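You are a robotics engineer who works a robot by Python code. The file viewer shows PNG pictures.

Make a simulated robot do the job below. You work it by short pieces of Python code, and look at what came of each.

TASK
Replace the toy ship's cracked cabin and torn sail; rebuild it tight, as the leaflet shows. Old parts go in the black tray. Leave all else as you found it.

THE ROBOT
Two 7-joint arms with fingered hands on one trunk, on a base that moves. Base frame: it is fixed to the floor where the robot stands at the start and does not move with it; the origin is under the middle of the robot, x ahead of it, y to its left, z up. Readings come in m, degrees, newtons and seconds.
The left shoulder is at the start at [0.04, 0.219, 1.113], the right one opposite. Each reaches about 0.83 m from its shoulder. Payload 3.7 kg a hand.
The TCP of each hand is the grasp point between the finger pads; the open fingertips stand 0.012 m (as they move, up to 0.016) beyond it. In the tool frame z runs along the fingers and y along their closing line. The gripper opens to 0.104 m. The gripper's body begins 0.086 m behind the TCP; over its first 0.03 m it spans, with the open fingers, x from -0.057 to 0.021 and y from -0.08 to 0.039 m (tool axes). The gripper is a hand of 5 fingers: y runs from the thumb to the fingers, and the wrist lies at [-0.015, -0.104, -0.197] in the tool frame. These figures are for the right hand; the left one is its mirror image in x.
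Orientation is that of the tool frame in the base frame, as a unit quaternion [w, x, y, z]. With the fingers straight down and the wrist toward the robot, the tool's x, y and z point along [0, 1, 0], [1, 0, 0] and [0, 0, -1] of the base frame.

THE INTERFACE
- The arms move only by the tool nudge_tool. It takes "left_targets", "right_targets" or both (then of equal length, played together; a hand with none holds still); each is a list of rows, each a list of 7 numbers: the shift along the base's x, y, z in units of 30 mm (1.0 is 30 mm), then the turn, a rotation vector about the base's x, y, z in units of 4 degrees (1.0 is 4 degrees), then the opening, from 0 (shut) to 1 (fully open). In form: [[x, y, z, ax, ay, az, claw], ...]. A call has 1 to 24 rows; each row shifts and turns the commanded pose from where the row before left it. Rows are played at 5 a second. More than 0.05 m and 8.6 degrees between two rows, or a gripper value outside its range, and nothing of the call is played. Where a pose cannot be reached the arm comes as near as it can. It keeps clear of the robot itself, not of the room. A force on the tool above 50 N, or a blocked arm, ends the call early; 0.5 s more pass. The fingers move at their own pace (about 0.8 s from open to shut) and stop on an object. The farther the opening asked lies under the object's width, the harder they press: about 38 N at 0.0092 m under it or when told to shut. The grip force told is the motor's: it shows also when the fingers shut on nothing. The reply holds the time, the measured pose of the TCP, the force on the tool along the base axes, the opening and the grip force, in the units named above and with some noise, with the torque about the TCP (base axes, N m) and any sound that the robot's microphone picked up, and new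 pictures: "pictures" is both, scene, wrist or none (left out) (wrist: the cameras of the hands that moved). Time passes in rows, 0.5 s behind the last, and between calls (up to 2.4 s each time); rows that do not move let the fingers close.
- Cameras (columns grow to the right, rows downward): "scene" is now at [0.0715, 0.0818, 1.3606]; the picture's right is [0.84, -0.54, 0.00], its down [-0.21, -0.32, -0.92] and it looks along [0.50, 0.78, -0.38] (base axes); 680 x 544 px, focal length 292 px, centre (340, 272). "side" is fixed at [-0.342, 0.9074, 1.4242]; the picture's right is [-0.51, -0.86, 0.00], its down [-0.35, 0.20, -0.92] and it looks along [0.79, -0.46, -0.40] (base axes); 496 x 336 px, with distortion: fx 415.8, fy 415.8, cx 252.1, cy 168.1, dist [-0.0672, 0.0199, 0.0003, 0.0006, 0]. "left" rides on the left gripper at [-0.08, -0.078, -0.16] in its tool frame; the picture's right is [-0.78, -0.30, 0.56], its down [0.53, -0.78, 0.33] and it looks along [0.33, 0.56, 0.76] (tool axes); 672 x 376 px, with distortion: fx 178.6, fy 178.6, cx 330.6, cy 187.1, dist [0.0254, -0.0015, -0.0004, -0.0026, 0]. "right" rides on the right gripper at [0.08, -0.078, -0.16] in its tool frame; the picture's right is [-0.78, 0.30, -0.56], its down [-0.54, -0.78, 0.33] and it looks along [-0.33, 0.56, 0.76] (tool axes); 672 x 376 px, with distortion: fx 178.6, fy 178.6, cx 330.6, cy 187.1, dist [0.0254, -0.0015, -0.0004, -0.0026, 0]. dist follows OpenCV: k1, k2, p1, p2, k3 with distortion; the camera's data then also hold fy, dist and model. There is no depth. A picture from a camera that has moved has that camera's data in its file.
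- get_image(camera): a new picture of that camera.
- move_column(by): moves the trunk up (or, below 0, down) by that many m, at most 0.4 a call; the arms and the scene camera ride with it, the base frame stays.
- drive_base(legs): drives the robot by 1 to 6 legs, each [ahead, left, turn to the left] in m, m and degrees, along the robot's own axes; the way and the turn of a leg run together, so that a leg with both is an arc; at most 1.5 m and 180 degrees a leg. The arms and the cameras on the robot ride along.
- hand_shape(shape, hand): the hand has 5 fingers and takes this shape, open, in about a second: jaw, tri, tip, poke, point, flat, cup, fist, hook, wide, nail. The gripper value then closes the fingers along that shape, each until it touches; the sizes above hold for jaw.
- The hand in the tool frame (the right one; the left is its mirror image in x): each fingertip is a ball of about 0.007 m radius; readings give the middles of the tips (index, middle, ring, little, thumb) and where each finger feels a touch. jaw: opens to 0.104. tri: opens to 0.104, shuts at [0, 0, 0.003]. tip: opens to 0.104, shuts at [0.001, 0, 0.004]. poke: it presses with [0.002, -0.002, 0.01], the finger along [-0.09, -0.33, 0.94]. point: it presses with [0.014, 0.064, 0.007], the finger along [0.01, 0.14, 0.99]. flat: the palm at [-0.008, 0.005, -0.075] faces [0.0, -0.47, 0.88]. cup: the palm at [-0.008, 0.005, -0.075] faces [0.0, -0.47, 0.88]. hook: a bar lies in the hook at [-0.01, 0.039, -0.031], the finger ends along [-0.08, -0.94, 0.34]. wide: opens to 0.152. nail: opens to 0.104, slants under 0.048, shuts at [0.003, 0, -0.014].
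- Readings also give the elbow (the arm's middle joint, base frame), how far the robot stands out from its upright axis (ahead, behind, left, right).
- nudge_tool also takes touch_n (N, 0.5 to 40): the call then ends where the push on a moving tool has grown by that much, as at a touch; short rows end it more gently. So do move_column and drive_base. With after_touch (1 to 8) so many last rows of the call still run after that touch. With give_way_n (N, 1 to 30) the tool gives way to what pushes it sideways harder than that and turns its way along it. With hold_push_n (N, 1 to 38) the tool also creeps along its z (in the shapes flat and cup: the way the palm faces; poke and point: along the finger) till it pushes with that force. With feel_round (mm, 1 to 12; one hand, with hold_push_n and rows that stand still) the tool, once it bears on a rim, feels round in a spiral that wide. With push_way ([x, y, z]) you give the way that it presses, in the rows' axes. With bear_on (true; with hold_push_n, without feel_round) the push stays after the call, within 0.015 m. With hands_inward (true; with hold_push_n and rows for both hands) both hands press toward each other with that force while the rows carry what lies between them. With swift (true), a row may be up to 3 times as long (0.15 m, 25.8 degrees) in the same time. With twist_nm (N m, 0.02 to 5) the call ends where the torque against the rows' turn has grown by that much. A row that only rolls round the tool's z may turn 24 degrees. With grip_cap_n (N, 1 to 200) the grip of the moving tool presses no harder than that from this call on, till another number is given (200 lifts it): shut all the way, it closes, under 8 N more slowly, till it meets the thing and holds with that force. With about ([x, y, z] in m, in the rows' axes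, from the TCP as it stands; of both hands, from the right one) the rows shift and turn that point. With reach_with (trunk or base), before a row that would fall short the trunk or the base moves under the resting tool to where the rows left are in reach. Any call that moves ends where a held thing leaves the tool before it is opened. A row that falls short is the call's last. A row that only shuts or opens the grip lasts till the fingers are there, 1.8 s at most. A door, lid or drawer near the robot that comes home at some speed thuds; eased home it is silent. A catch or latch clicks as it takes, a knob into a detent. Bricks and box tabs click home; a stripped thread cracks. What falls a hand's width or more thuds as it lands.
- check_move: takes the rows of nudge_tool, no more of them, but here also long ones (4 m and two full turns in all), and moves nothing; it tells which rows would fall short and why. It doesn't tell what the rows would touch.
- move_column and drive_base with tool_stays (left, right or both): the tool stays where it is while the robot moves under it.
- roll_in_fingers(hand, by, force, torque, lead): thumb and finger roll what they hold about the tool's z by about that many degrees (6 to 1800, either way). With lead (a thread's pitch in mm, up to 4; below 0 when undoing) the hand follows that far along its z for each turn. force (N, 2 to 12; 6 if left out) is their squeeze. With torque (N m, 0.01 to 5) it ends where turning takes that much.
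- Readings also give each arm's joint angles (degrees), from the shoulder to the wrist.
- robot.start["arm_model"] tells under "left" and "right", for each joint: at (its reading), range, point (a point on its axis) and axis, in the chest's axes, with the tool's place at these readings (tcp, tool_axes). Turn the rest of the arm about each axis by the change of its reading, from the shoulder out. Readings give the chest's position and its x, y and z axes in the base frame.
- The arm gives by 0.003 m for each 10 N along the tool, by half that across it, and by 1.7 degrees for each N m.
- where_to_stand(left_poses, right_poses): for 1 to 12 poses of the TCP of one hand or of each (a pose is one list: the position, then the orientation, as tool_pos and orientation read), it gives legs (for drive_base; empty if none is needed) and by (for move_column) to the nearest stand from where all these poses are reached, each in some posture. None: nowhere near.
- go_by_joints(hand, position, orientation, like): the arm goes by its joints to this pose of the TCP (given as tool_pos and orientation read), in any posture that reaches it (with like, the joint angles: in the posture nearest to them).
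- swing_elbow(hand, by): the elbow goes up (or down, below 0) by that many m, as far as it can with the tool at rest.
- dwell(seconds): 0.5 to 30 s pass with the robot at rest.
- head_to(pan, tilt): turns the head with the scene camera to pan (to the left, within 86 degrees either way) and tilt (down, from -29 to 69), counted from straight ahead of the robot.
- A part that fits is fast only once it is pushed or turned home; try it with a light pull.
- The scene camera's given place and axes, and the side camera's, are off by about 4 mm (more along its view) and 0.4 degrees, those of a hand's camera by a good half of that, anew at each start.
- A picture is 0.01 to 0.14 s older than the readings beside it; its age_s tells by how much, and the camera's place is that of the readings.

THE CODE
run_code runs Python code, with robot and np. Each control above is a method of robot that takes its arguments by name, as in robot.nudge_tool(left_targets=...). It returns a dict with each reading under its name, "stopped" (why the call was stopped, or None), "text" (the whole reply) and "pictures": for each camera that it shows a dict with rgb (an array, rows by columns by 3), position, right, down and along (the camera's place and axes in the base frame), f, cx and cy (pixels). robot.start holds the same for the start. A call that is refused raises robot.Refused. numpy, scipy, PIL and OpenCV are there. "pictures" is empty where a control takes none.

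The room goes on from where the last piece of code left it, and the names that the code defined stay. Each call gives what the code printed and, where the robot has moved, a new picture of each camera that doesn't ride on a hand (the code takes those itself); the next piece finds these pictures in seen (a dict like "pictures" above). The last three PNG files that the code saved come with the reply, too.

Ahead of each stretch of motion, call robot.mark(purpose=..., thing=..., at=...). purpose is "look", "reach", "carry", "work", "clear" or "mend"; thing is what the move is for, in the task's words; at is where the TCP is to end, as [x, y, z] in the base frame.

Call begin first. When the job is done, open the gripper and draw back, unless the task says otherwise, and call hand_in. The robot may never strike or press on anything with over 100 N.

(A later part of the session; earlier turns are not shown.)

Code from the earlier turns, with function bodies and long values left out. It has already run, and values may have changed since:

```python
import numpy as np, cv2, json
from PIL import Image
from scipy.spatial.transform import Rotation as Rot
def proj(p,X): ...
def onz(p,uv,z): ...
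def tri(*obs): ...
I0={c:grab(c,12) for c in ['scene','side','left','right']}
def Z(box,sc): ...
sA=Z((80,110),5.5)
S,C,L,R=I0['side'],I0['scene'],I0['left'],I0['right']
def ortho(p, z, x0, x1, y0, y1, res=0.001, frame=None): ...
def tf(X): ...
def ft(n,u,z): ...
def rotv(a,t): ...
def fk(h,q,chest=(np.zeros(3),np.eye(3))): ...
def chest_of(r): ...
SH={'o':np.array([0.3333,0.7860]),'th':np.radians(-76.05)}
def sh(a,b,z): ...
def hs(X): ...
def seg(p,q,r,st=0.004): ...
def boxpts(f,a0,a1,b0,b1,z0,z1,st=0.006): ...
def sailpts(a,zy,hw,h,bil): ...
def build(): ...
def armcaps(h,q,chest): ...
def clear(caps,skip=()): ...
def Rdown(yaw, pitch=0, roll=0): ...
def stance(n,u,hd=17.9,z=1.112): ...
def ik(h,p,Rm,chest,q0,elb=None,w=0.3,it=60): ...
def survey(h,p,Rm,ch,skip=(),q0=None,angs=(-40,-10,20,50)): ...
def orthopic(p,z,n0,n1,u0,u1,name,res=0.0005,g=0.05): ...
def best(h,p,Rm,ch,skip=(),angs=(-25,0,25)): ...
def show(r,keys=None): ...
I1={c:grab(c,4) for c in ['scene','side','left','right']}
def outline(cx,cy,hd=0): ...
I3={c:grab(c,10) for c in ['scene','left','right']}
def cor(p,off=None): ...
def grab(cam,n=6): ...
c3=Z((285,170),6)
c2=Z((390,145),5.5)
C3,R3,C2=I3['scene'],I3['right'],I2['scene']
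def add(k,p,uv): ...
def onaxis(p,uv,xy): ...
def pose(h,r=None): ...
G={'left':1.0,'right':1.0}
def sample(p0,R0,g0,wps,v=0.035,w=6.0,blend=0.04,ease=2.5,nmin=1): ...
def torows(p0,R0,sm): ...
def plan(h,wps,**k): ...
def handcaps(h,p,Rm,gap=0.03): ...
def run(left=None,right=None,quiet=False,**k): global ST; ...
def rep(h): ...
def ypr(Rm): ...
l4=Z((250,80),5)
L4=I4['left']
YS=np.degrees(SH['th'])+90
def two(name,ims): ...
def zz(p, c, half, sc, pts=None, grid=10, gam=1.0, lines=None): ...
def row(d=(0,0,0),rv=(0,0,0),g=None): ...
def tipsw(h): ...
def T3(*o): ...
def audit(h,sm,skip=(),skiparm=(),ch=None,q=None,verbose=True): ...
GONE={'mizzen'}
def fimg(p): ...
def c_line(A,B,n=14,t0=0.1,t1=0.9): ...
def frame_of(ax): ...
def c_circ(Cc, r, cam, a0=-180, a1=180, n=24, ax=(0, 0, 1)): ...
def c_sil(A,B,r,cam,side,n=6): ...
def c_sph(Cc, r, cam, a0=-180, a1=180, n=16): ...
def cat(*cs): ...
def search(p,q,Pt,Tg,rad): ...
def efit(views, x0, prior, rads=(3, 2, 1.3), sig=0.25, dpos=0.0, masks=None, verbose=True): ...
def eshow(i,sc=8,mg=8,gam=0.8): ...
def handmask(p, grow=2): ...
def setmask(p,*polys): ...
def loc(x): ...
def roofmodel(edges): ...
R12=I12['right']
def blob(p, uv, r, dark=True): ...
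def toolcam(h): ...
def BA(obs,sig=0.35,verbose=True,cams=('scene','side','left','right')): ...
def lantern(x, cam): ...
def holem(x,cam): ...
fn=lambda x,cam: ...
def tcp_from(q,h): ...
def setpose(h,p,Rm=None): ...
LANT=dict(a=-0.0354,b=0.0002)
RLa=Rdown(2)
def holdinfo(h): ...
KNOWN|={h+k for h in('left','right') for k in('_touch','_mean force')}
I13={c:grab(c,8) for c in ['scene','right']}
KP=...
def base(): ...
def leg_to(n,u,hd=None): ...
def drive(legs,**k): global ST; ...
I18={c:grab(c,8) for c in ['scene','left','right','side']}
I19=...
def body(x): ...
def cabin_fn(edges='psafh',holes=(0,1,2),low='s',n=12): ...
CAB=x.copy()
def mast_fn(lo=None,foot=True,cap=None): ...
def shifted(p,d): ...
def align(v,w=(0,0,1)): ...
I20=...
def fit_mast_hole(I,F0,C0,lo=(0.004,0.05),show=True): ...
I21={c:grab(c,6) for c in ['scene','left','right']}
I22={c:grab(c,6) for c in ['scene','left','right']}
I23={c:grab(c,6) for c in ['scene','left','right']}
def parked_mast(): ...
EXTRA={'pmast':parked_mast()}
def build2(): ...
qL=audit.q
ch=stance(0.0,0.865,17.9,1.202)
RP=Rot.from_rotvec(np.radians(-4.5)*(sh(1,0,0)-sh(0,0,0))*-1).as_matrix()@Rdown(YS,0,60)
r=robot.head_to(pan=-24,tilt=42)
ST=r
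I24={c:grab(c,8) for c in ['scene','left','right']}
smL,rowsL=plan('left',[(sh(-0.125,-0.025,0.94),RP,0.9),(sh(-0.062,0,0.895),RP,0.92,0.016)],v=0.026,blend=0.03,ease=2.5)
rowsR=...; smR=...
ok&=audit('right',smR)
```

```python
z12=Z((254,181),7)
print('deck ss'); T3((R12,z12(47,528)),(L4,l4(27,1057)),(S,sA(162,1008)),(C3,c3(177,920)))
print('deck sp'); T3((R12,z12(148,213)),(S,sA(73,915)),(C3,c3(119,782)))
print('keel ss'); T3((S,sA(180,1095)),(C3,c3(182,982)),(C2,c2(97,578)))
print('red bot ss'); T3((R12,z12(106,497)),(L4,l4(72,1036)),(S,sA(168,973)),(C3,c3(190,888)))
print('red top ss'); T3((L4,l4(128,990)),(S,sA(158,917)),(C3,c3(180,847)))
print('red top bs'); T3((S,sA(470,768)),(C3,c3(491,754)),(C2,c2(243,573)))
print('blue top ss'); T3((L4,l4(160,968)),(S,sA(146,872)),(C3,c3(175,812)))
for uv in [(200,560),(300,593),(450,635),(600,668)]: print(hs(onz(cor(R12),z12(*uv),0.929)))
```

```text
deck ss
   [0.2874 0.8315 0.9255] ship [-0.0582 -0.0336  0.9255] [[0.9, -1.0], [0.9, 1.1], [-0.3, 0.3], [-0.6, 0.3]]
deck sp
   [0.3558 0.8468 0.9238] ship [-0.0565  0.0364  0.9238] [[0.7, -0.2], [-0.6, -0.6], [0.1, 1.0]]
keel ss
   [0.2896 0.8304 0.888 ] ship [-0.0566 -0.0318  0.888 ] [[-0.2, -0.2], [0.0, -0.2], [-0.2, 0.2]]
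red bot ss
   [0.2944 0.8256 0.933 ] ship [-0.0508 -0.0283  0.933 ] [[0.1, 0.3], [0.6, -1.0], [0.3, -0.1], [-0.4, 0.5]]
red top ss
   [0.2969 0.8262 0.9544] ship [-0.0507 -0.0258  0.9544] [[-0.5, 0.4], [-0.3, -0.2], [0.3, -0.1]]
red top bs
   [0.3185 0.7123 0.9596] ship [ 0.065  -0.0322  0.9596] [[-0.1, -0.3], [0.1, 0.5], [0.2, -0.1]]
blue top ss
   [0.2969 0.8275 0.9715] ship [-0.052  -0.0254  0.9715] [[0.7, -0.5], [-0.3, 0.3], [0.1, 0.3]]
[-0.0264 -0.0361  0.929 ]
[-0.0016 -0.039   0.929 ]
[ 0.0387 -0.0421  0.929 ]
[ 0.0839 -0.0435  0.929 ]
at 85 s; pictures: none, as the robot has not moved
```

```python
_build=build
def build():
    O=_build()
    hw=lambda a: np.interp(a,[-0.058,0,0.085,0.18,0.25,0.305],[0.034,0.039,0.044,0.042,0.028,0.002])
    pts=[list(sh(a,s_*hw(a),z))+[0] for a in np.arange(-0.058,0.305,0.006) for s_ in(-1,-0.66,-0.33,0,0.33,0.66,1) for z in (0.888,0.9,0.915,0.93) if abs(s_)==1 or z==0.93 or a<-0.057]
    O['hull']=np.vstack([np.array(pts),seg(sh(0.29,0,0.93),sh(0.345,0,0.952),0.004),boxpts(sh,0.2,0.275,-0.028,0.028,0.93,0.951,0.01),seg(sh(0.155,-0.02,0.935),sh(0.155,0.02,0.945),0.012)])
    O['plate']=boxpts(sh,-0.06,0.297,-0.068,0.068,0.855,0.8625,0.008)
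    O['cabins']=np.vstack([boxpts(sh,-0.055,0.055,-0.029,0.029,0.976,0.9845,0.006),boxpts(sh,-0.05,0.068,-0.029,0.029,0.93,0.956,0.006)])
    return O
OB=build2()
smL,rowsL=plan('left',[(sh(-0.13,-0.01,0.94),RP,0.92),(sh(-0.064,0,0.895),RP,0.92,0.016)],v=0.026,blend=0.03,ease=2.5)
ok=audit('left',smL)
def stern_fit(I,cams=('right','scene','side')):
    fn=lambda x,cam: cat(lantern(np.r_[x[0],x[1],x[2],0.0122,0.0216,0.0133],cam),c_circ(sh(x[3],x[4],x[2]),0.0066,cam,n=14))
    return efit([(I[c],fn) for c in cams],[-0.037,0,0.9845,-0.002,0],[.003,.003,.0005,.003,.003],dpos=0.0006)
if ok:
    run(left=rowsL,right=rowsR)
    I25={c:grab(c,8) for c in ['scene','left','right','side']}
    two('a.png',[zz(I25['left'],sh(-0.02,0,0.93),(75,65),5,KP),zz(I25['scene'],sh(-0.05,0,0.92),(55,55),6,KP)])
    x,sd=stern_fit(I25); print(x,sd); two('b.png',[eshow(0,8),eshow(1,10),eshow(2,10)])
```

```text
left 16 rows; hand (0.012, 'index', 'hull', 15) arm (0.152, 'fore2', 'table', 15) ikerr 0.0000 q [ 50  11 -72  72  35 -17  84] margin [107  34  75  12 124  63  68] elbow [0.29 1.13 1.01]
left t 88.7 p [0.3183 0.8461 0.8941] ship [-0.0649 -0.0002  0.8941] ypr [14.18  4.61 59.88] F [-0.5, 0.3, -0.2] T [0.03, -0.01, 0.0] gap 0.0963 grip 0.1 q [49.1, 11.2, -70.0, 72.6, 34.1, -17.6, 82.9] elb [0.284 1.126 1.002]
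right t 88.7 p [0.3245 0.8181 1.0455] ship [-0.0362 -0.0009  1.0455] ypr [1.94 0.08 0.08] F [-0.5, -0.4, -0.4] T [0.0, 0.02, 0.02] gap 0.0443 grip 0.1 q [104.6, 40.1, -102.3, 101.0, -116.2, 77.1, -99.5] elb [0.286 0.456 1.264]
left box (303, 132) sc 5
scene box (254, 237) sc 6
fit: ['right 47/48 med 0.14', 'scene 48/48 med 0.10', 'side 47/48 med 0.12']
[-0.038   0.0009  0.9849 -0.0034  0.0003] [0.0004 0.0005 0.0004 0.0004 0.0005]
at 89 s; pictures: scene, side, a.png, b.png
```

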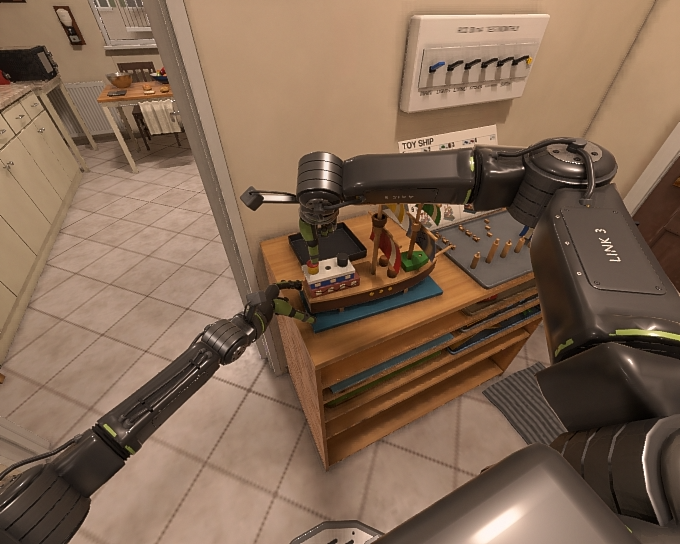

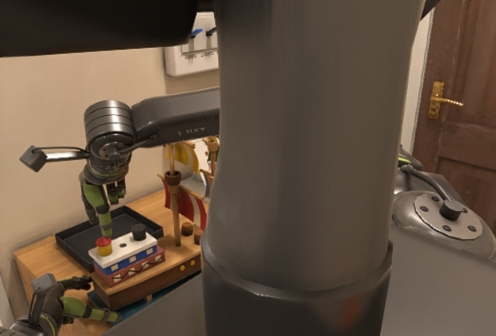

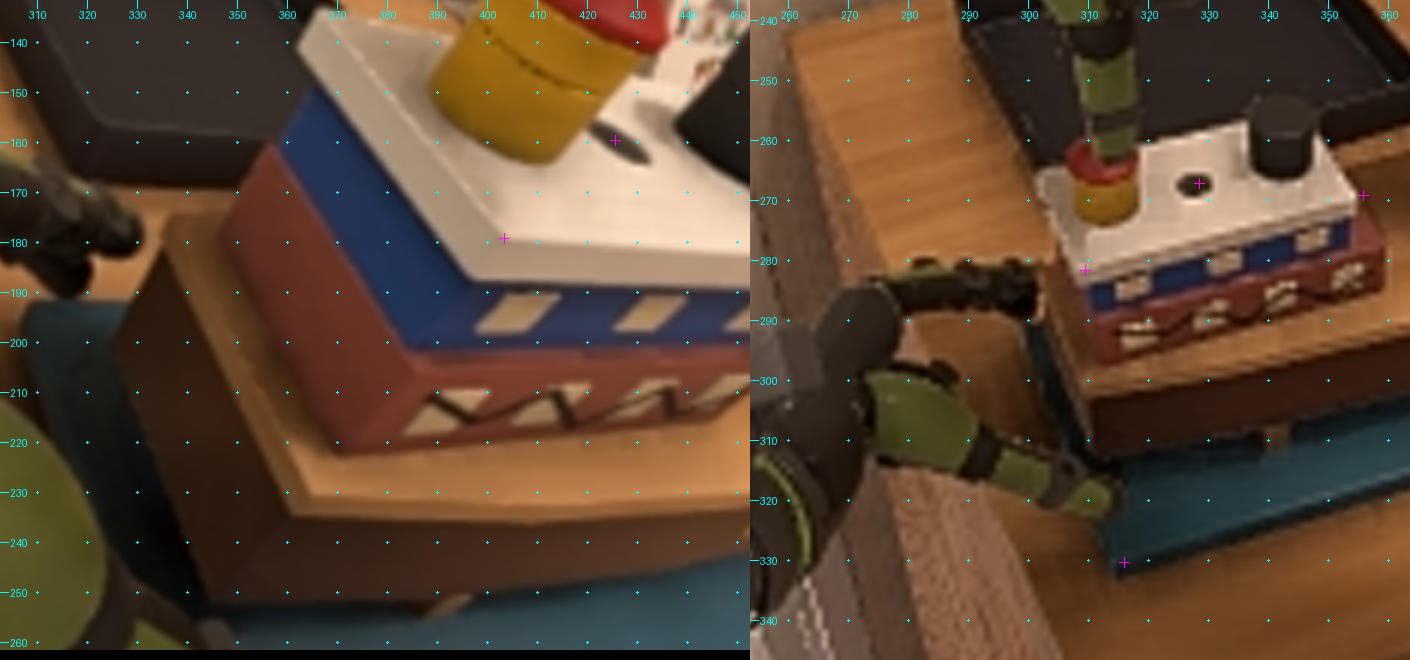

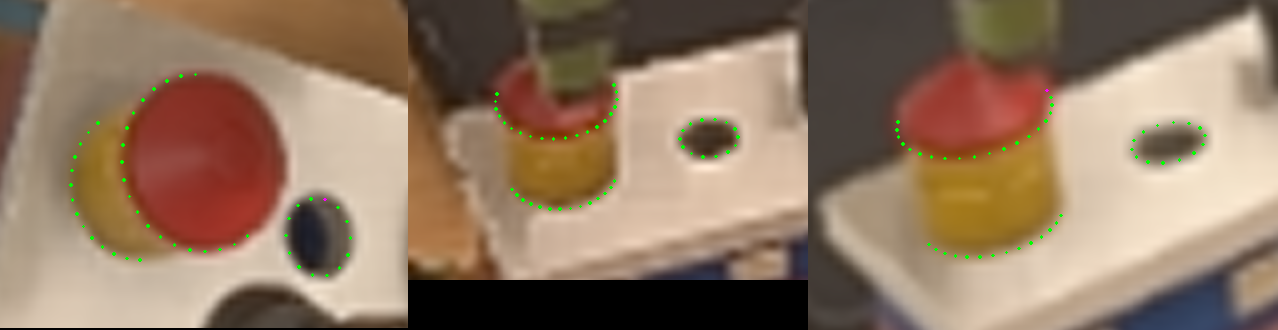

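```python
pe,Re=tcp_from(efit.cams[0],'right'); REST=(0.7*pe+0.3*np.array(ST['right_tool_pos']),Re)
SH['o']=sh(-0.0030,0.0006,0)[:2]; OB=build2()
PRESS=sh(-0.046,0,0.878)
sm,rows=plan('left',[(PRESS+[0,0,0.005],RP,0.92),(PRESS,RP,0.92,0.005)],v=0.008,blend=0.004,ease=1.5)
run(left=rows)
robot.mark(purpose='work',thing="ship's base plate, held down",at=[float(v) for v in PRESS])
r=run(left=[row(g=0.92)]*7,hold_push_n=20,push_way=[0,0,-1],bear_on=True); holdinfo('left'); print(hs(tipsw('left')[1]),hs(tipsw('left')[4]))
I26={c:grab(c,6) for c in ['scene','left','right']}
two('a.png',[zz(I26['left'],sh(-0.02,0,0.93),(75,65),4),zz(I26['scene'],sh(-0.05,0,0.92),(55,55),5)])
```

```text
left t 89.8 p [0.3235 0.8286 0.8791] ship [-0.0437  0.0001  0.8791] ypr [13.81  4.43 60.03] F [0.5, 0.3, 1.0] T [-0.05, 0.03, 0.01] gap 0.0963 grip 0.0 q [49.1, 8.0, -71.4, 67.5, 34.9, -14.9, 81.8] elb [0.285 1.108 1.004]
left t 91.7 p [0.3252 0.8289 0.8781] ship [-0.0436  0.0018  0.8781] ypr [13.7   4.94 61.4 ] F [-2.9, 1.6, 22.5] T [-0.13, 0.18, -0.05] gap 0.1002 grip 1.8 q [49.4, 7.3, -72.5, 64.9, 36.4, -11.6, 81.2] elb [0.286 1.104 1.003]
  extra {'left_still pressing with': 20}
  tips [[-0.0087, 0.0547, 0.0034], [0.0078, 0.0552, 0.0035], [-0.0029, -0.0563, 0.002]] touch [None, [0.0125, 0.0568, 0.0123], None, None, [0.0026, -0.0645, 0.0068]] meanF [-2.06, 2.59, 15.61]
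[-0.0439  0.0575  0.8744] [-0.0407 -0.0545  0.8748]
left box (299, 121) sc 4
scene box (253, 237) sc 5
at 92 s; pictures: scene, side, a.png
```

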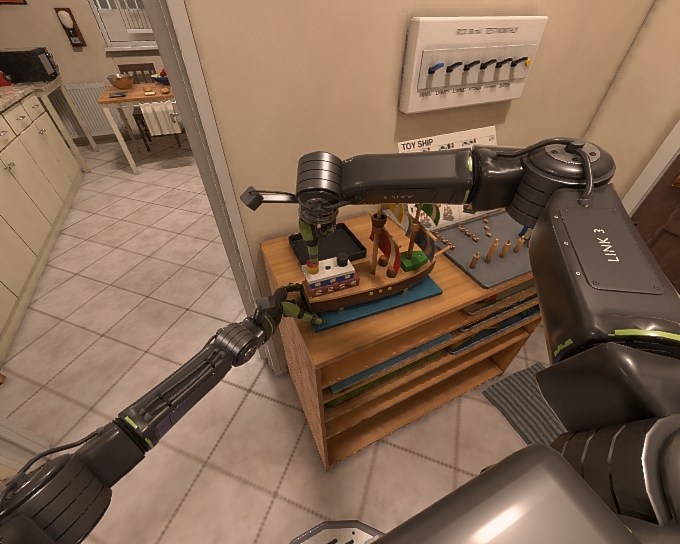

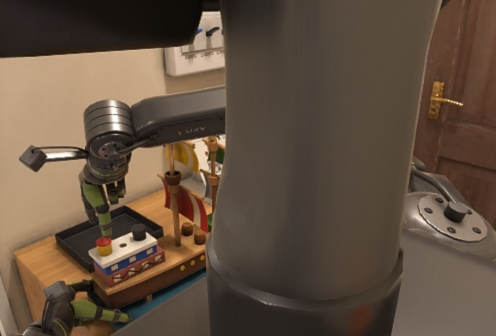

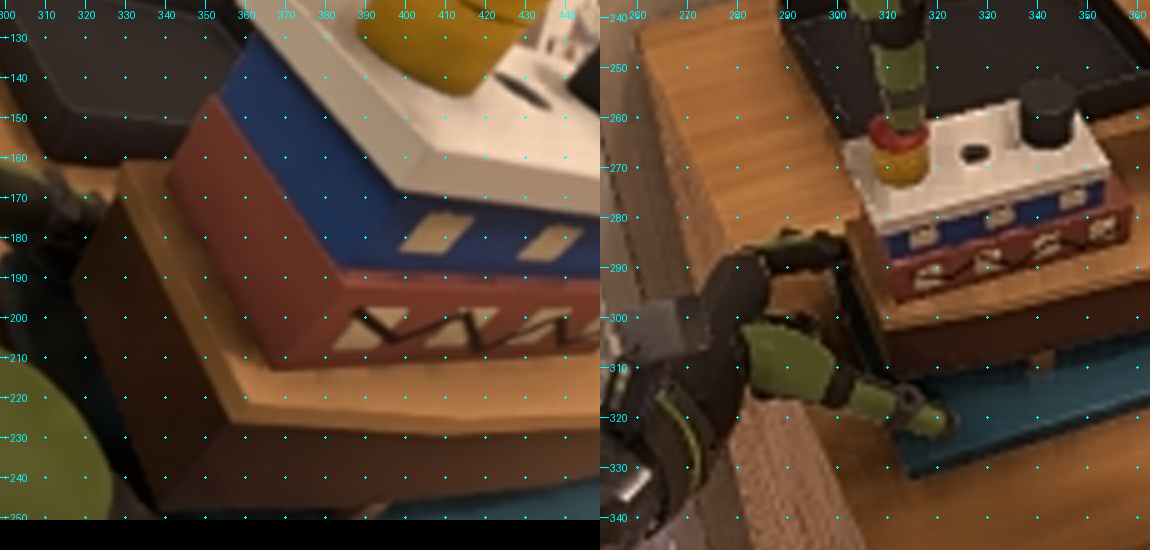

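```python
KNOWN|={'left_still pressing with','right_still pressing with'}
def refine(h,pic,fn,x0,pr=1e-5,wcam=0.7,**k):
    # pose of the hand from a known object
    x,sd=efit([(pic,fn)],x0,np.full(len(x0),pr) if np.isscalar(pr) else pr,dpos=0.001,**k); pe,Re=tcp_from(efit.cams[0],h)
    print('  cam-vs-reading',np.round((pe-np.array(ST[h+'_tool_pos']))*1000,1),'shift',np.round(efit.y[-3:]*1000,1)); setpose(h,wcam*pe+(1-wcam)*np.array(ST[h+'_tool_pos']),Re)
fnL=lambda x,cam: cat(lantern(np.r_[x[0],x[1],x[2],0.0122,0.0216,0.0133],cam),c_circ(sh(0,0,x[2]),0.0066,cam,n=14))
refine('right',I26['right'],fnL,[-0.0349,0.0002,0.9848])
pg=sh(-0.035,0.0002,0.9990)-RLa@np.array([0,0.0,0])
sm,rows=plan('right',[(pg+[0,0,0.02],RLa,0.40),(pg,RLa,0.36)],v=0.014,ease=2,blend=0.01)
robot.mark(purpose='reach',thing='lantern on the cabin roof',at=[float(v) for v in pg])
run(right=rows+[row(g=0.0)]*2,grip_cap_n=30); holdinfo('right'); print(ST['left_wrist_force'],ST.get('left_still pressing with'))
I27={c:grab(c,6) for c in ['left','right']}; LANT['seat']=(pose('right'),I27)
robot.mark(purpose='work',thing='lantern on the cabin roof',at=[float(v) for v in pg+[0,0,0.03]])
run(right=[row((0,0,0.002),g=0)]*4+[row(g=0)]*2); holdinfo('right'); print(ST['left_wrist_force'],ST.get('left_still pressing with'))
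I28={c:grab(c,6) for c in ['left','right']}
two('a.png',[zz(I27['left'],sh(-0.025,0,0.99),(55,55),6),zz(I28['left'],sh(-0.025,0,0.99),(55,55),6)])
```

```text
fit: ['right 48/48 med 0.14']
  cam-vs-reading [ 0.9 -0.   0.2] shift [-0.2 -1.5 -0.8]
right t 95.4 p [0.3243 0.8191 0.998 ] ship [-0.0343 -0.0015  0.998 ] ypr [ 1.78 -0.01  0.32] F [-3.2, -2.6, 2.0] T [-0.11, -0.07, 0.01] gap 0.0131 grip 30.2 q [99.5, 39.4, -104.5, 100.2, -121.6, 73.5, -96.5] elb [0.293 0.458 1.243]
  tips [[0.0111, 0.0124, 0.004], [-0.0078, 0.0125, 0.0042], [-0.0005, -0.0169, 0.0032]] touch [[0.0077, 0.0102, 0.004], [-0.0041, 0.0097, 0.009], None, None, [0.0003, -0.0126, 0.0027]] meanF [-0.67, 0.06, 0.05]
[0.2, 3.1, 18.9] 20
right t 97.1 p [0.3247 0.8179 0.9989] ship [-0.033  -0.0014  0.9989] ypr [1.78 0.07 0.41] F [-3.1, -5.3, -10.7] T [-0.03, -0.11, -0.03] gap 0.0128 grip 29.7 q [99.8, 39.9, -104.5, 100.7, -121.5, 73.8, -96.6] elb [0.288 0.456 1.241]
  tips [[0.0073, 0.015, 0.0037], [-0.0118, 0.0057, 0.0017], [0.0021, -0.0176, 0.0028]] touch [[0.0063, 0.0114, 0.0034], [-0.0071, 0.0034, 0.0015], None, None, [0.0032, -0.0134, 0.0016]] meanF [-3.25, -4.53, -11.11]
[-1.4, 4.7, 19.0] 20
left box (363, 69) sc 6
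left box (364, 69) sc 6
at 97 s; pictures: scene, side, a.png
```

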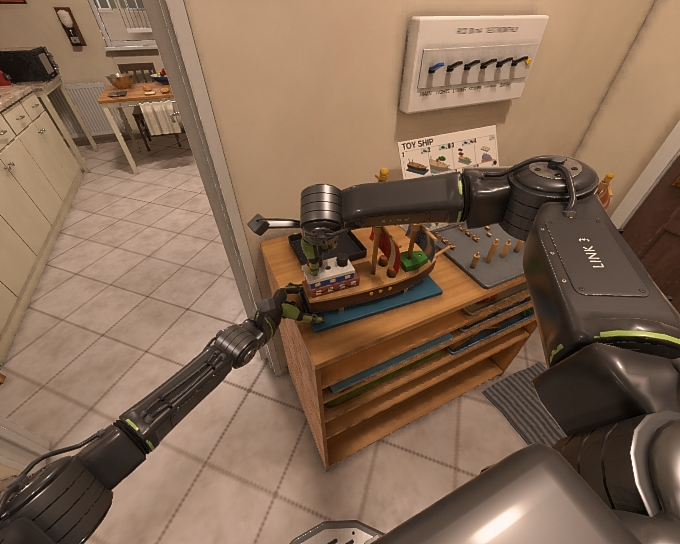

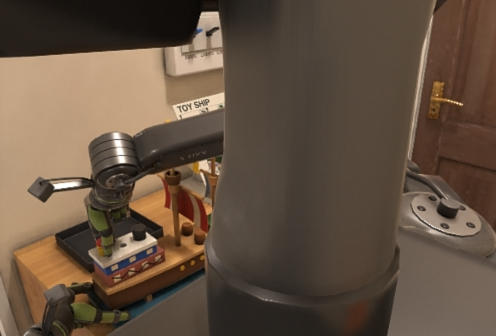

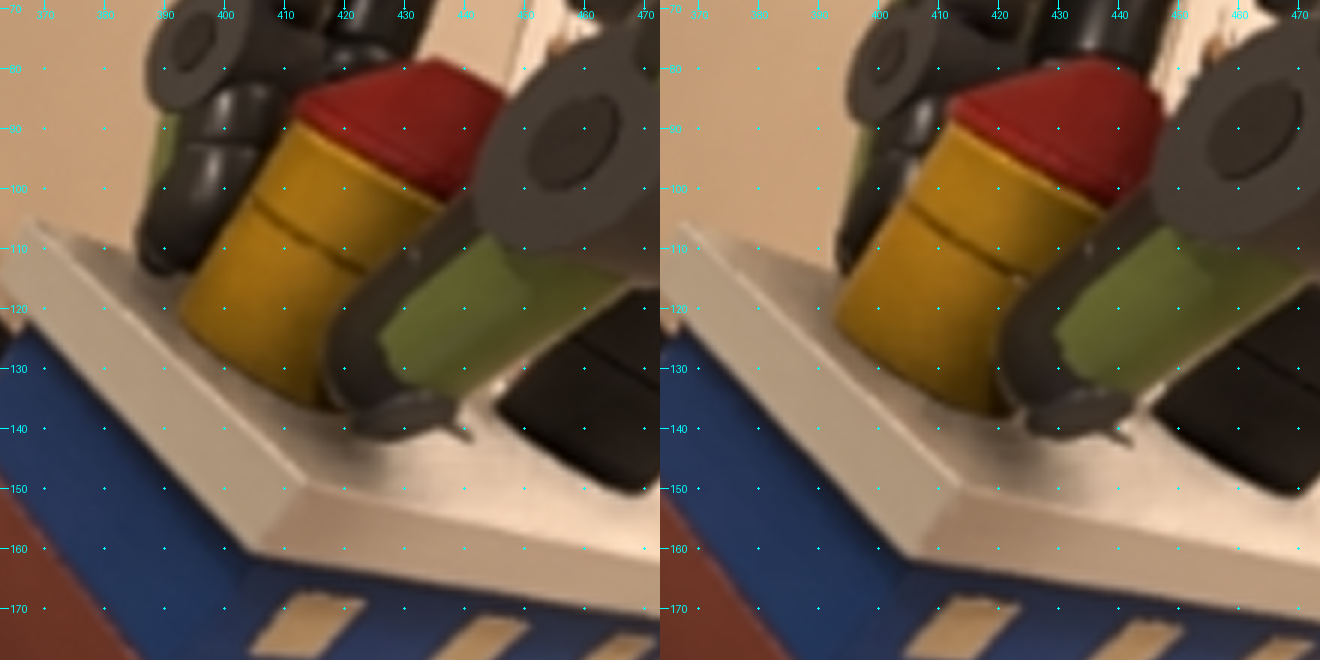

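```python
robot.mark(purpose='mend',thing='grip on the lantern',at=[float(v) for v in pg+[0,0,0.004]])
run(right=[row((0,0,-0.002),g=0),row((0,0,-0.002),g=0),row(g=0.34)],grip_cap_n=20); holdinfo('right')
I29={c:grab(c,8) for c in ['left','right']}
def intool(h,q,P_):
    pe,Re=tcp_from(q,h); return Re.T@(np.array(P_)-pe)
fnL2=lambda x,cam: cat(c_circ(sh(x[0],x[1],x[2]),0.0122,cam,-70,20,10),c_circ(sh(x[0],x[1],x[2]+0.0216),0.0133,cam,-180,180,28))
x,sd=efit([(I29['right'],fnL2)],[-0.035,0,0.9848],[.002,.002,.0003]); print(x,'lantern base in tool',intool('right',efit.cams[0],sh(*x)))
im=eshow(0,10)
x13,_=efit([(I13['right'],fnL2)],[-0.033,0,0.9848],[.002,.002,.0003]); print('first grip',intool('right',efit.cams[0],sh(*x13)))
two('a.png',[im,eshow(0,10),zz(I29['left'],sh(-0.025,0,0.99),(55,55),5)])
```

```text
right t 99.0 p [0.3267 0.8208 1.003 ] ship [-0.0353  0.0013  1.003 ] ypr [2.11 0.32 0.01] F [0.2, 0.1, -0.7] T [0.04, 0.01, -0.01] gap 0.0364 grip 0.1 q [99.8, 39.6, -104.2, 100.4, -121.5, 73.5, -96.6] elb [0.291 0.456 1.243]
  tips [[0.0089, 0.0241, 0.0044], [-0.0094, 0.0243, 0.0031], [0.0005, -0.026, 0.0035]] touch None meanF None
fit: ['right 30/38 med 0.16']
[-0.0347  0.0007  0.985 ] lantern base in tool [-0.0003 -0.0022  0.0167]
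fit: ['right 28/38 med 0.12']
first grip [-0.0002  0.0003  0.0134]
left box (363, 69) sc 5
at 99 s; pictures: scene, side, a.png
```

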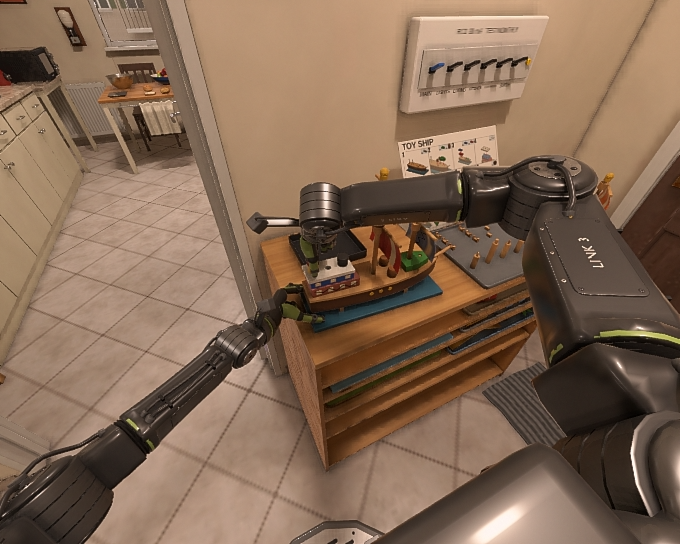

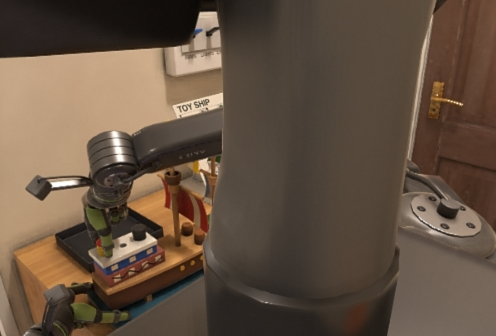

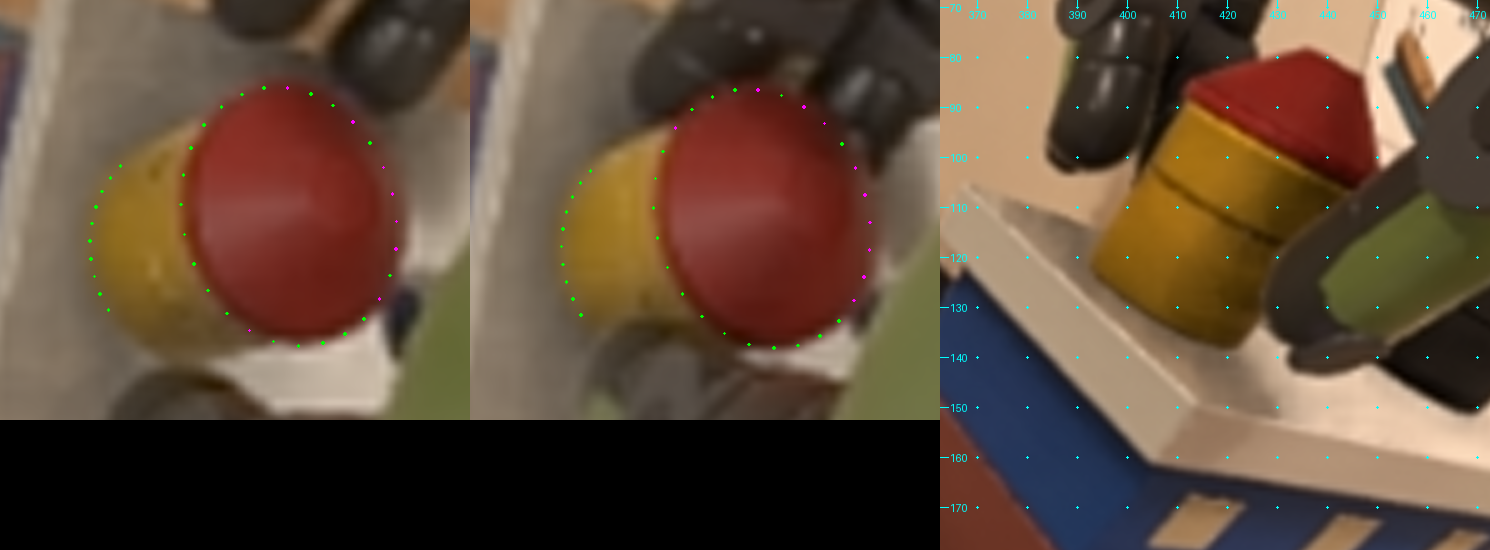

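```python
run(right=[row(RLa@np.array([0.0006,-0.0024,0]),g=0.33),row(g=0),row(g=0)],grip_cap_n=19); holdinfo('right')
I30={c:grab(c,6) for c in ['left','right']}; LANT['seat']=(pose('right'),I30)
robot.mark(purpose='work',thing='lantern on the cabin roof',at=[float(v) for v in pg+[0,0,0.03]])
run(right=[row((0,0,0.0025),g=0)]*5+[row(g=0)]*2); holdinfo('right'); print(ST['left_wrist_force'])
I31={c:grab(c,6) for c in ['left','right']}
two('a.png',[zz(I30['left'],sh(-0.025,0,0.99),(55,55),6),zz(I31['left'],sh(-0.025,0,0.99),(55,55),6)])
```

```text
right t 101.6 p [0.3237 0.8208 1.0022] ship [-0.0361 -0.0016  1.0022] ypr [ 2.11  0.24 -0.08] F [-0.1, 3.1, -0.3] T [-0.03, 0.04, 0.01] gap 0.0182 grip 18.9 q [99.9, 39.8, -104.1, 101.0, -121.5, 73.7, -96.4] elb [0.287 0.455 1.244]
  tips [[0.0084, 0.0148, 0.0036], [-0.0102, 0.0149, 0.0041], [0.0001, -0.0175, 0.0031]] touch [[0.0064, 0.0109, 0.0043], [-0.0075, 0.0111, 0.0041], None, None, [-0.001, -0.0119, 0.0035]] meanF [-0.32, 1.31, 0.18]
right t 103.4 p [0.3235 0.8203 1.0063] ship [-0.0356 -0.0019  1.0063] ypr [ 2.11 -0.09  0.24] F [1.0, 3.9, -14.0] T [0.06, -0.05, 0.04] gap 0.0152 grip 18.8 q [100.4, 39.9, -103.9, 101.2, -120.7, 74.5, -96.8] elb [0.289 0.456 1.245]
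  tips [[0.0089, 0.0169, 0.0035], [-0.0088, 0.015, 0.0041], [-0.0002, -0.0158, 0.0027]] touch [[0.0061, 0.0123, 0.0045], [-0.0077, 0.0114, 0.0045], None, None, [0.0001, -0.0111, 0.0019]] meanF [1.6, 4.33, -13.2]
[-1.6, 2.5, 19.7]
left box (363, 69) sc 6
left box (363, 70) sc 6
at 103 s; pictures: scene, side, a.png
```

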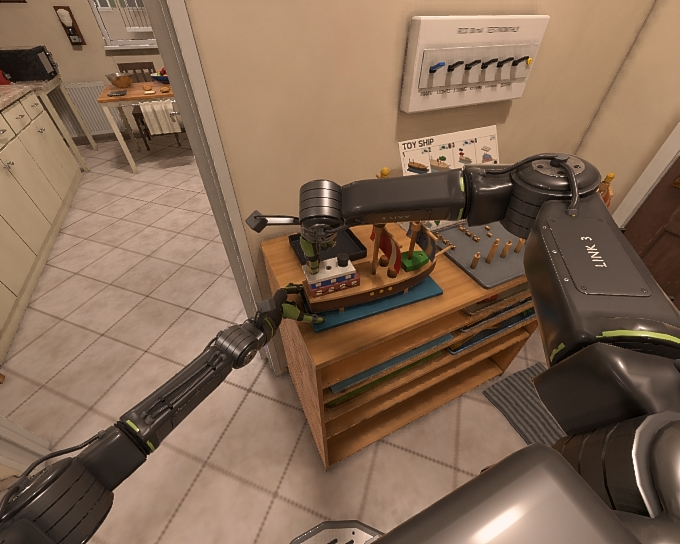

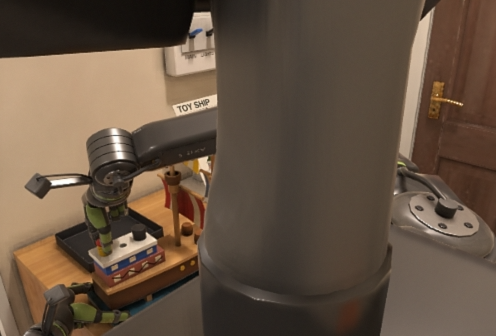

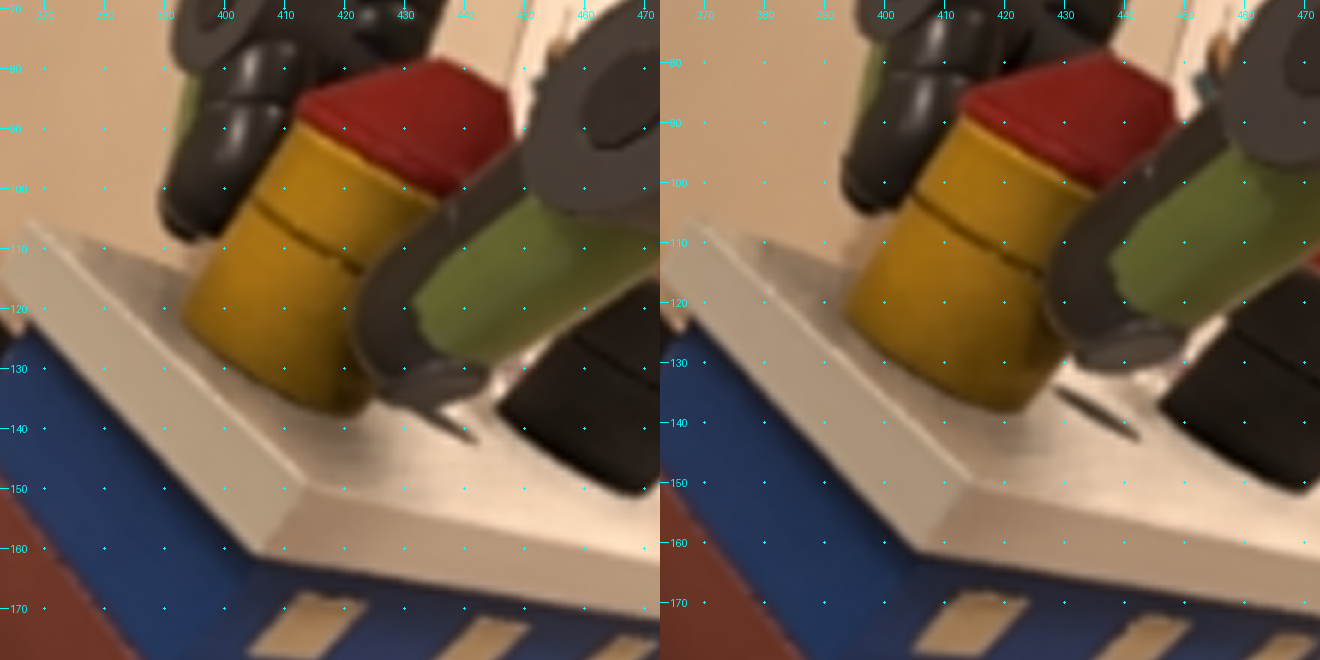

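```python
run(right=[row((0.0002,0.0008,0.002),g=0)]*3+[row(g=0)]*2); holdinfo('right'); print(ST['left_wrist_force'])
I32={c:grab(c,6) for c in ['left','right']}
two('a.png',[zz(I32['left'],sh(-0.025,0,0.99),(55,55),6),zz(I32['right'],sh(-0.03,0,0.995),(35,35),9)])
```

```text
right t 104.4 p [0.3242 0.8207 1.0083] ship [-0.0358 -0.0012  1.0083] ypr [ 1.78 -0.01  0.32] F [-2.5, -0.8, -25.4] T [0.01, -0.07, 0.01] gap 0.0145 grip 19.5 q [100.7, 39.7, -103.7, 101.2, -120.5, 74.8, -96.8] elb [0.29  0.457 1.248]
  tips [[0.0089, 0.0169, 0.0035], [-0.0095, 0.0138, 0.0039], [-0.0002, -0.0158, 0.0027]] touch [[0.0078, 0.0128, 0.0033], [-0.0079, 0.0116, 0.0037], None, None, [0.0012, -0.0134, 0.0003]] meanF [-1.29, -0.05, -24.62]
[-1.5, 2.9, 20.8]
left box (363, 70) sc 6
right box (287, 188) sc 9
at 104 s; pictures: scene, side, a.png
```

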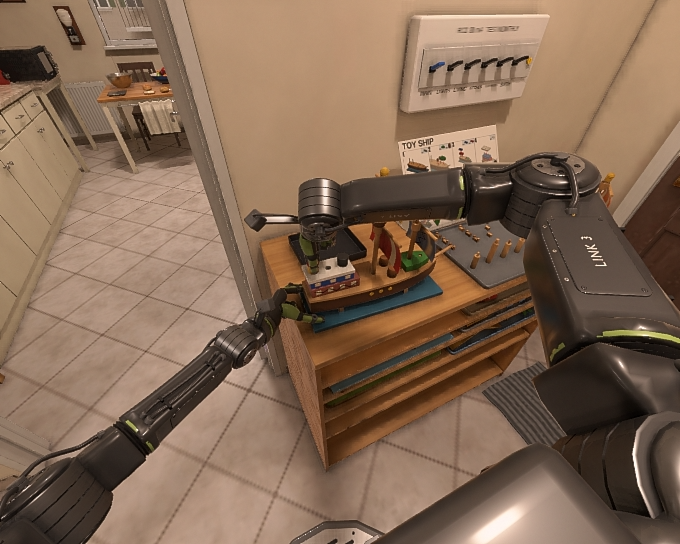

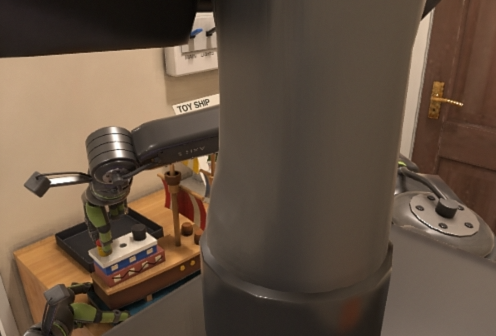

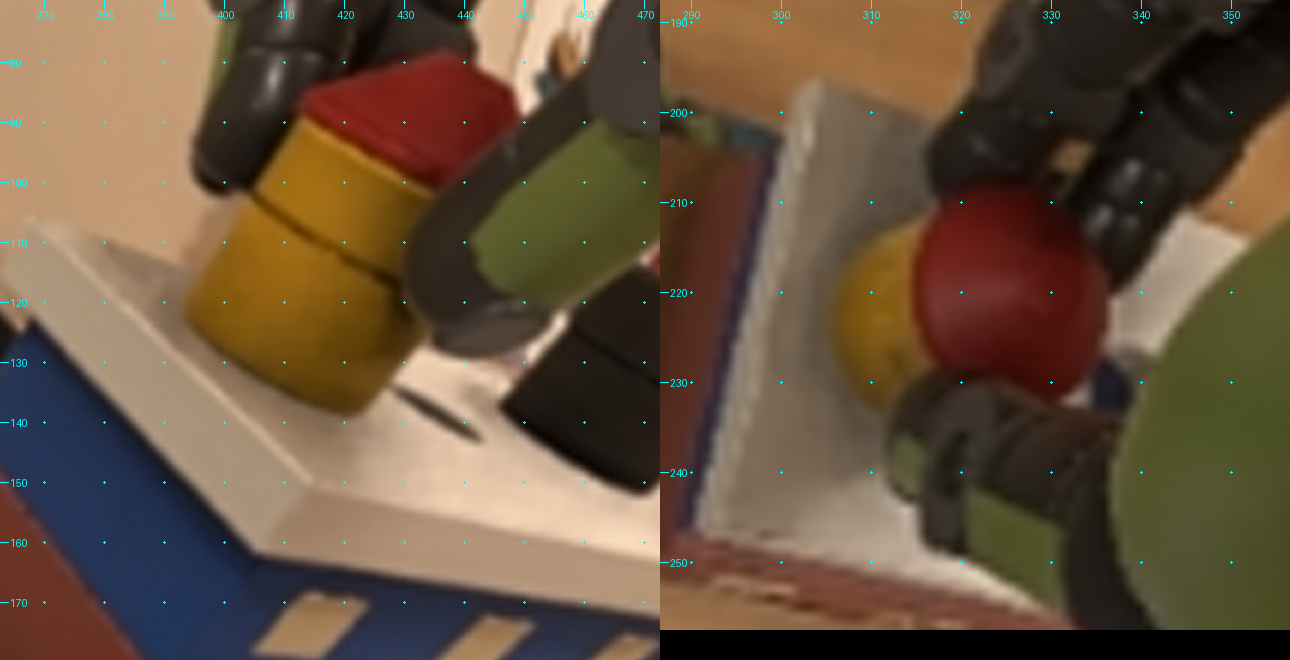

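```python
def lf(uv,W):
    # leaflet plane: uv in 0..1 (right, down)
    return W[0]+uv[...,:1]*(W[1]-W[0])+uv[...,1:]*(W[2]-W[0])
TL=T3((C,(461,251)),(I18['scene'],(163,175.5)),(S,(172.5,104.5)))
TR=T3((I18['scene'],(325.5,161)),(R,(327.7,69.5)),(I3['scene'],(500,129.5)))
BL=T3((C,(428,358)),(L,(347,162)),(R,(115,96)),(I18['scene'],(189,290.5)))
LW=[TL,TR,BL]; print(np.linalg.norm(TR-TL),np.linalg.norm(BL-TL))
def leaf(p,u0,u1,v0,v1,W=600):
    H=int(W*(v1-v0)*np.linalg.norm(BL-TL)/((u1-u0)*np.linalg.norm(TR-TL)))
    uu,vv=np.meshgrid(np.linspace(u0,u1,W),np.linspace(v0,v1,H)); Pw=lf(np.stack([uu,vv],-1),LW).reshape(-1,3)
    uv=proj(cor(p),Pw).reshape(H,W,2).astype(np.float32)
    return cv2.remap(np.asarray(p['rgb'],np.float32),uv[...,0],uv[...,1],cv2.INTER_LANCZOS4)
allI={k:v for k,v in globals().items() if k[0]=='I' and k[1:].isdigit()}
res=[]
for k,I in allI.items():
    for c,p in I.items():
        q=cor(p); a=lf(np.array([[0.14,0.54],[0.15,0.54],[0.14,0.555]]),LW)
        if (a[0]-q['position'])@q['along']<0.05: continue
        uv=proj(q,a)
        if 0<uv[0,0]<p['rgb'].shape[1] and 0<uv[0,1]<p['rgb'].shape[0]: res.append((round(abs(np.cross(uv[1]-uv[0],uv[2]-uv[0])),1),k,c,np.round(uv[0])))
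res.sort(key=lambda t:-t[0]); print(res[:14])
```

```text
[0.7499 0.5223 1.1154] ship [0.3565 0.34   1.1154] [[0.7, -0.2], [-0.8, -0.4], [0.2, 0.7]]
   [0.8829 0.1292 1.115 ] ship [0.7701 0.3741 1.115 ] [[0.2, -0.5], [-0.4, 0.5], [-0.1, -0.1]]
   [0.6084 0.4762 0.8553] ship [0.3671 0.1915 0.8553] [[-0.1, 0.1], [0.6, 0.3], [-0.1, -0.8], [0.0, -0.3]]
0.415046516917456 0.2996895112932432
[(np.float64(6.1), 'I0', 'right', array([152.,  48.])), (np.float64(6.1), 'I1', 'right', array([151.,  47.])), (np.float64(3.1), 'I0', 'scene', array([466., 315.])), (np.float64(3.1), 'I1', 'scene', array([466., 315.])), (np.float64(2.9), 'I18', 'scene', array([201., 237.])), (np.float64(2.9), 'I19', 'scene', array([199., 237.])), (np.float64(2.9), 'I20', 'scene', array([199., 237.])), (np.float64(2.9), 'I21', 'scene', array([199., 237.])), (np.float64(2.9), 'I22', 'scene', array([199., 237.])), (np.float64(2.9), 'I23', 'scene', array([200., 237.])), (np.float64(2.5), 'I18', 'right', array([251.,  96.])), (np.float64(2.1), 'I0', 'left', array([328., 120.])), (np.float64(2.0), 'I1', 'left', array([329., 121.])), (np.float64(1.8), 'I16', 'right', array([479., 229.]))]
at 104 s; pictures: none, as the robot has not moved
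```

```python
def im(a,gam=1.3): 
    a=np.clip(a,0,255); a=a/np.percentile(a,90,axis=(0,1))*235; return Image.fromarray(np.clip(255*(np.clip(a,0,255)/255)**gam,0,255).astype(np.uint8))
box=(0.02,0.27,0.38,0.70)
def stack(ps,box,W=520):
    ref=None;acc=[]
    for p in ps:
        a=leaf(p,*box,W); a=a/np.percentile(a,85,axis=(0,1))*220
        if ref is None: ref=a
        else:
            try:
                M=np.eye(2,3,dtype=np.float32); g=lambda x:cv2.GaussianBlur(x.mean(2).astype(np.float32),(0,0),5)
                _,M=cv2.findTransformECC(g(ref),g(a),M,cv2.MOTION_AFFINE); a=cv2.warpAffine(a.astype(np.float32),M,a.shape[1::-1],flags=cv2.INTER_CUBIC|cv2.WARP_INVERSE_MAP,borderMode=cv2.BORDER_REPLICATE)
            except Exception as e: print('ecc fail')
        acc.append(a)
    m=np.mean(acc,0).astype(np.float32); return m+1.0*(m-cv2.GaussianBlur(m,(0,0),7))
sc=[I['scene'] for I in (I18,I19,I20,I21,I22,I23,I0,I1)]
two('a.png',[im(stack([I0['right'],I1['right']],box)),im(stack(sc,box))])
two('b.png',[im(stack(sc,(0.02,1.0,0.09,0.42),1400))])
two('c.png',[im(stack(sc,(0.25,1.0,0.38,1.0),1200))])
```

```text
at 104 s; pictures: a.png, b.png, c.png
```

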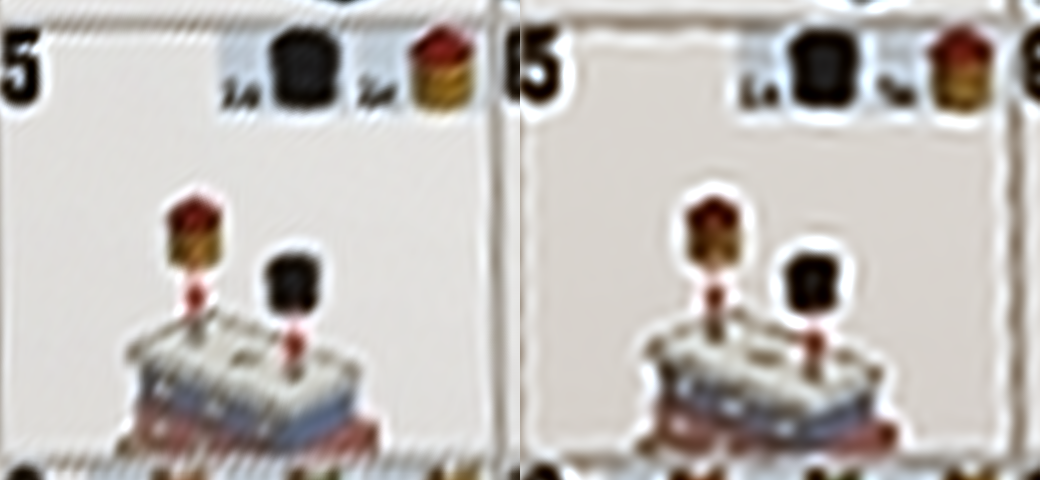

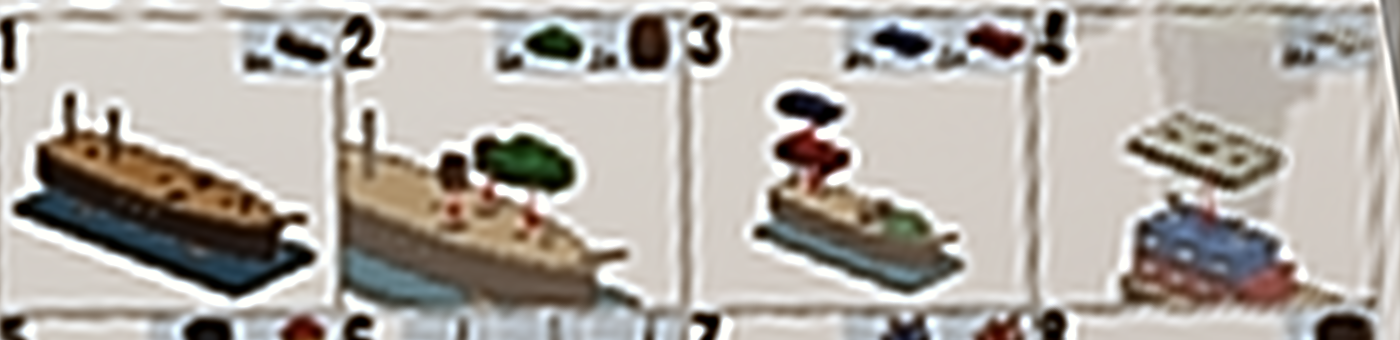

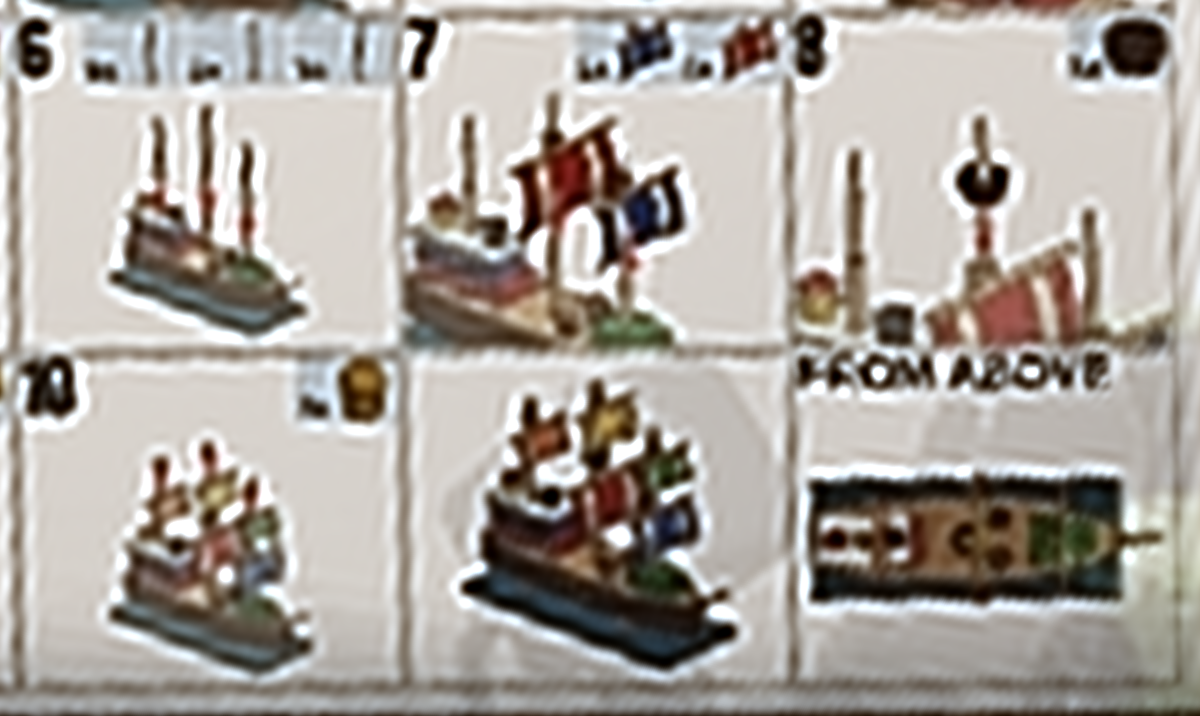

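```python
robot.mark(purpose='work',thing='lantern on the cabin roof',at=[float(v) for v in pg+[0,0,0.002]])
run(right=[row((0,-0.0003,-0.004),g=0),row((0,-0.0003,-0.004),g=0),row((0,0,-0.003),g=0),row(g=0.4),row((0,0,-0.004),g=0.45),row((0,0,-0.004),g=0.45)])
r=robot.hand_shape(shape='tip',hand='right'); ST=r; G['right']=1.0; rep('right'); print(ST['right_fingertips'],ST.get('left_still pressing with'),ST['left_wrist_force'])
I33={c:grab(c,8) for c in ['left','right']}
x,sd=efit([(I33['right'],fnL2)],[-0.035,0,0.9848],[.002,.002,.0003]); print(x,'lantern base in tool',intool('right',efit.cams[0],sh(*x)))
two('a.png',[zz(I33['left'],sh(-0.025,0,0.99),(55,55),6),zz(I33['right'],sh(-0.03,0,0.995),(55,55),6)])
```

```text
right t 106.7 p [0.3265 0.8202 1.0011] ship [-0.0348  0.0009  1.0011] ypr [2.11 0.24 0.09] F [0.8, 0.1, -0.5] T [0.0, -0.01, 0.0] gap 0.0469 grip 0.1 q [99.6, 39.6, -104.0, 100.7, -121.7, 73.8, -96.4] elb [0.289 0.457 1.246]
right t 107.6 p [0.3249 0.8186 1.002 ] ship [-0.0336 -0.001   1.002 ] ypr [ 1.94  0.33 -0.16] F [-0.7, 0.0, -0.4] T [0.04, -0.03, 0.0] gap 0.0953 grip 0.1 q [99.6, 39.8, -103.9, 101.0, -121.7, 73.9, -96.2] elb [0.291 0.456 1.242]
[[0.0007, 0.0541, 0.0037], [-0.0086, -0.0048, -0.0453], [-0.0246, -0.0069, -0.0563], [-0.037, -0.0076, -0.0621], [0.0002, -0.0593, 0.0029]] 20 [1.7, 0.9, 17.4]
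fit: ['right 29/38 med 0.22']
[-0.0366 -0.0006  0.9852] lantern base in tool [-0.0007 -0.0003  0.0154]
left box (362, 69) sc 6
right box (273, 168) sc 6
at 116 s; pictures: scene, side, a.png
```

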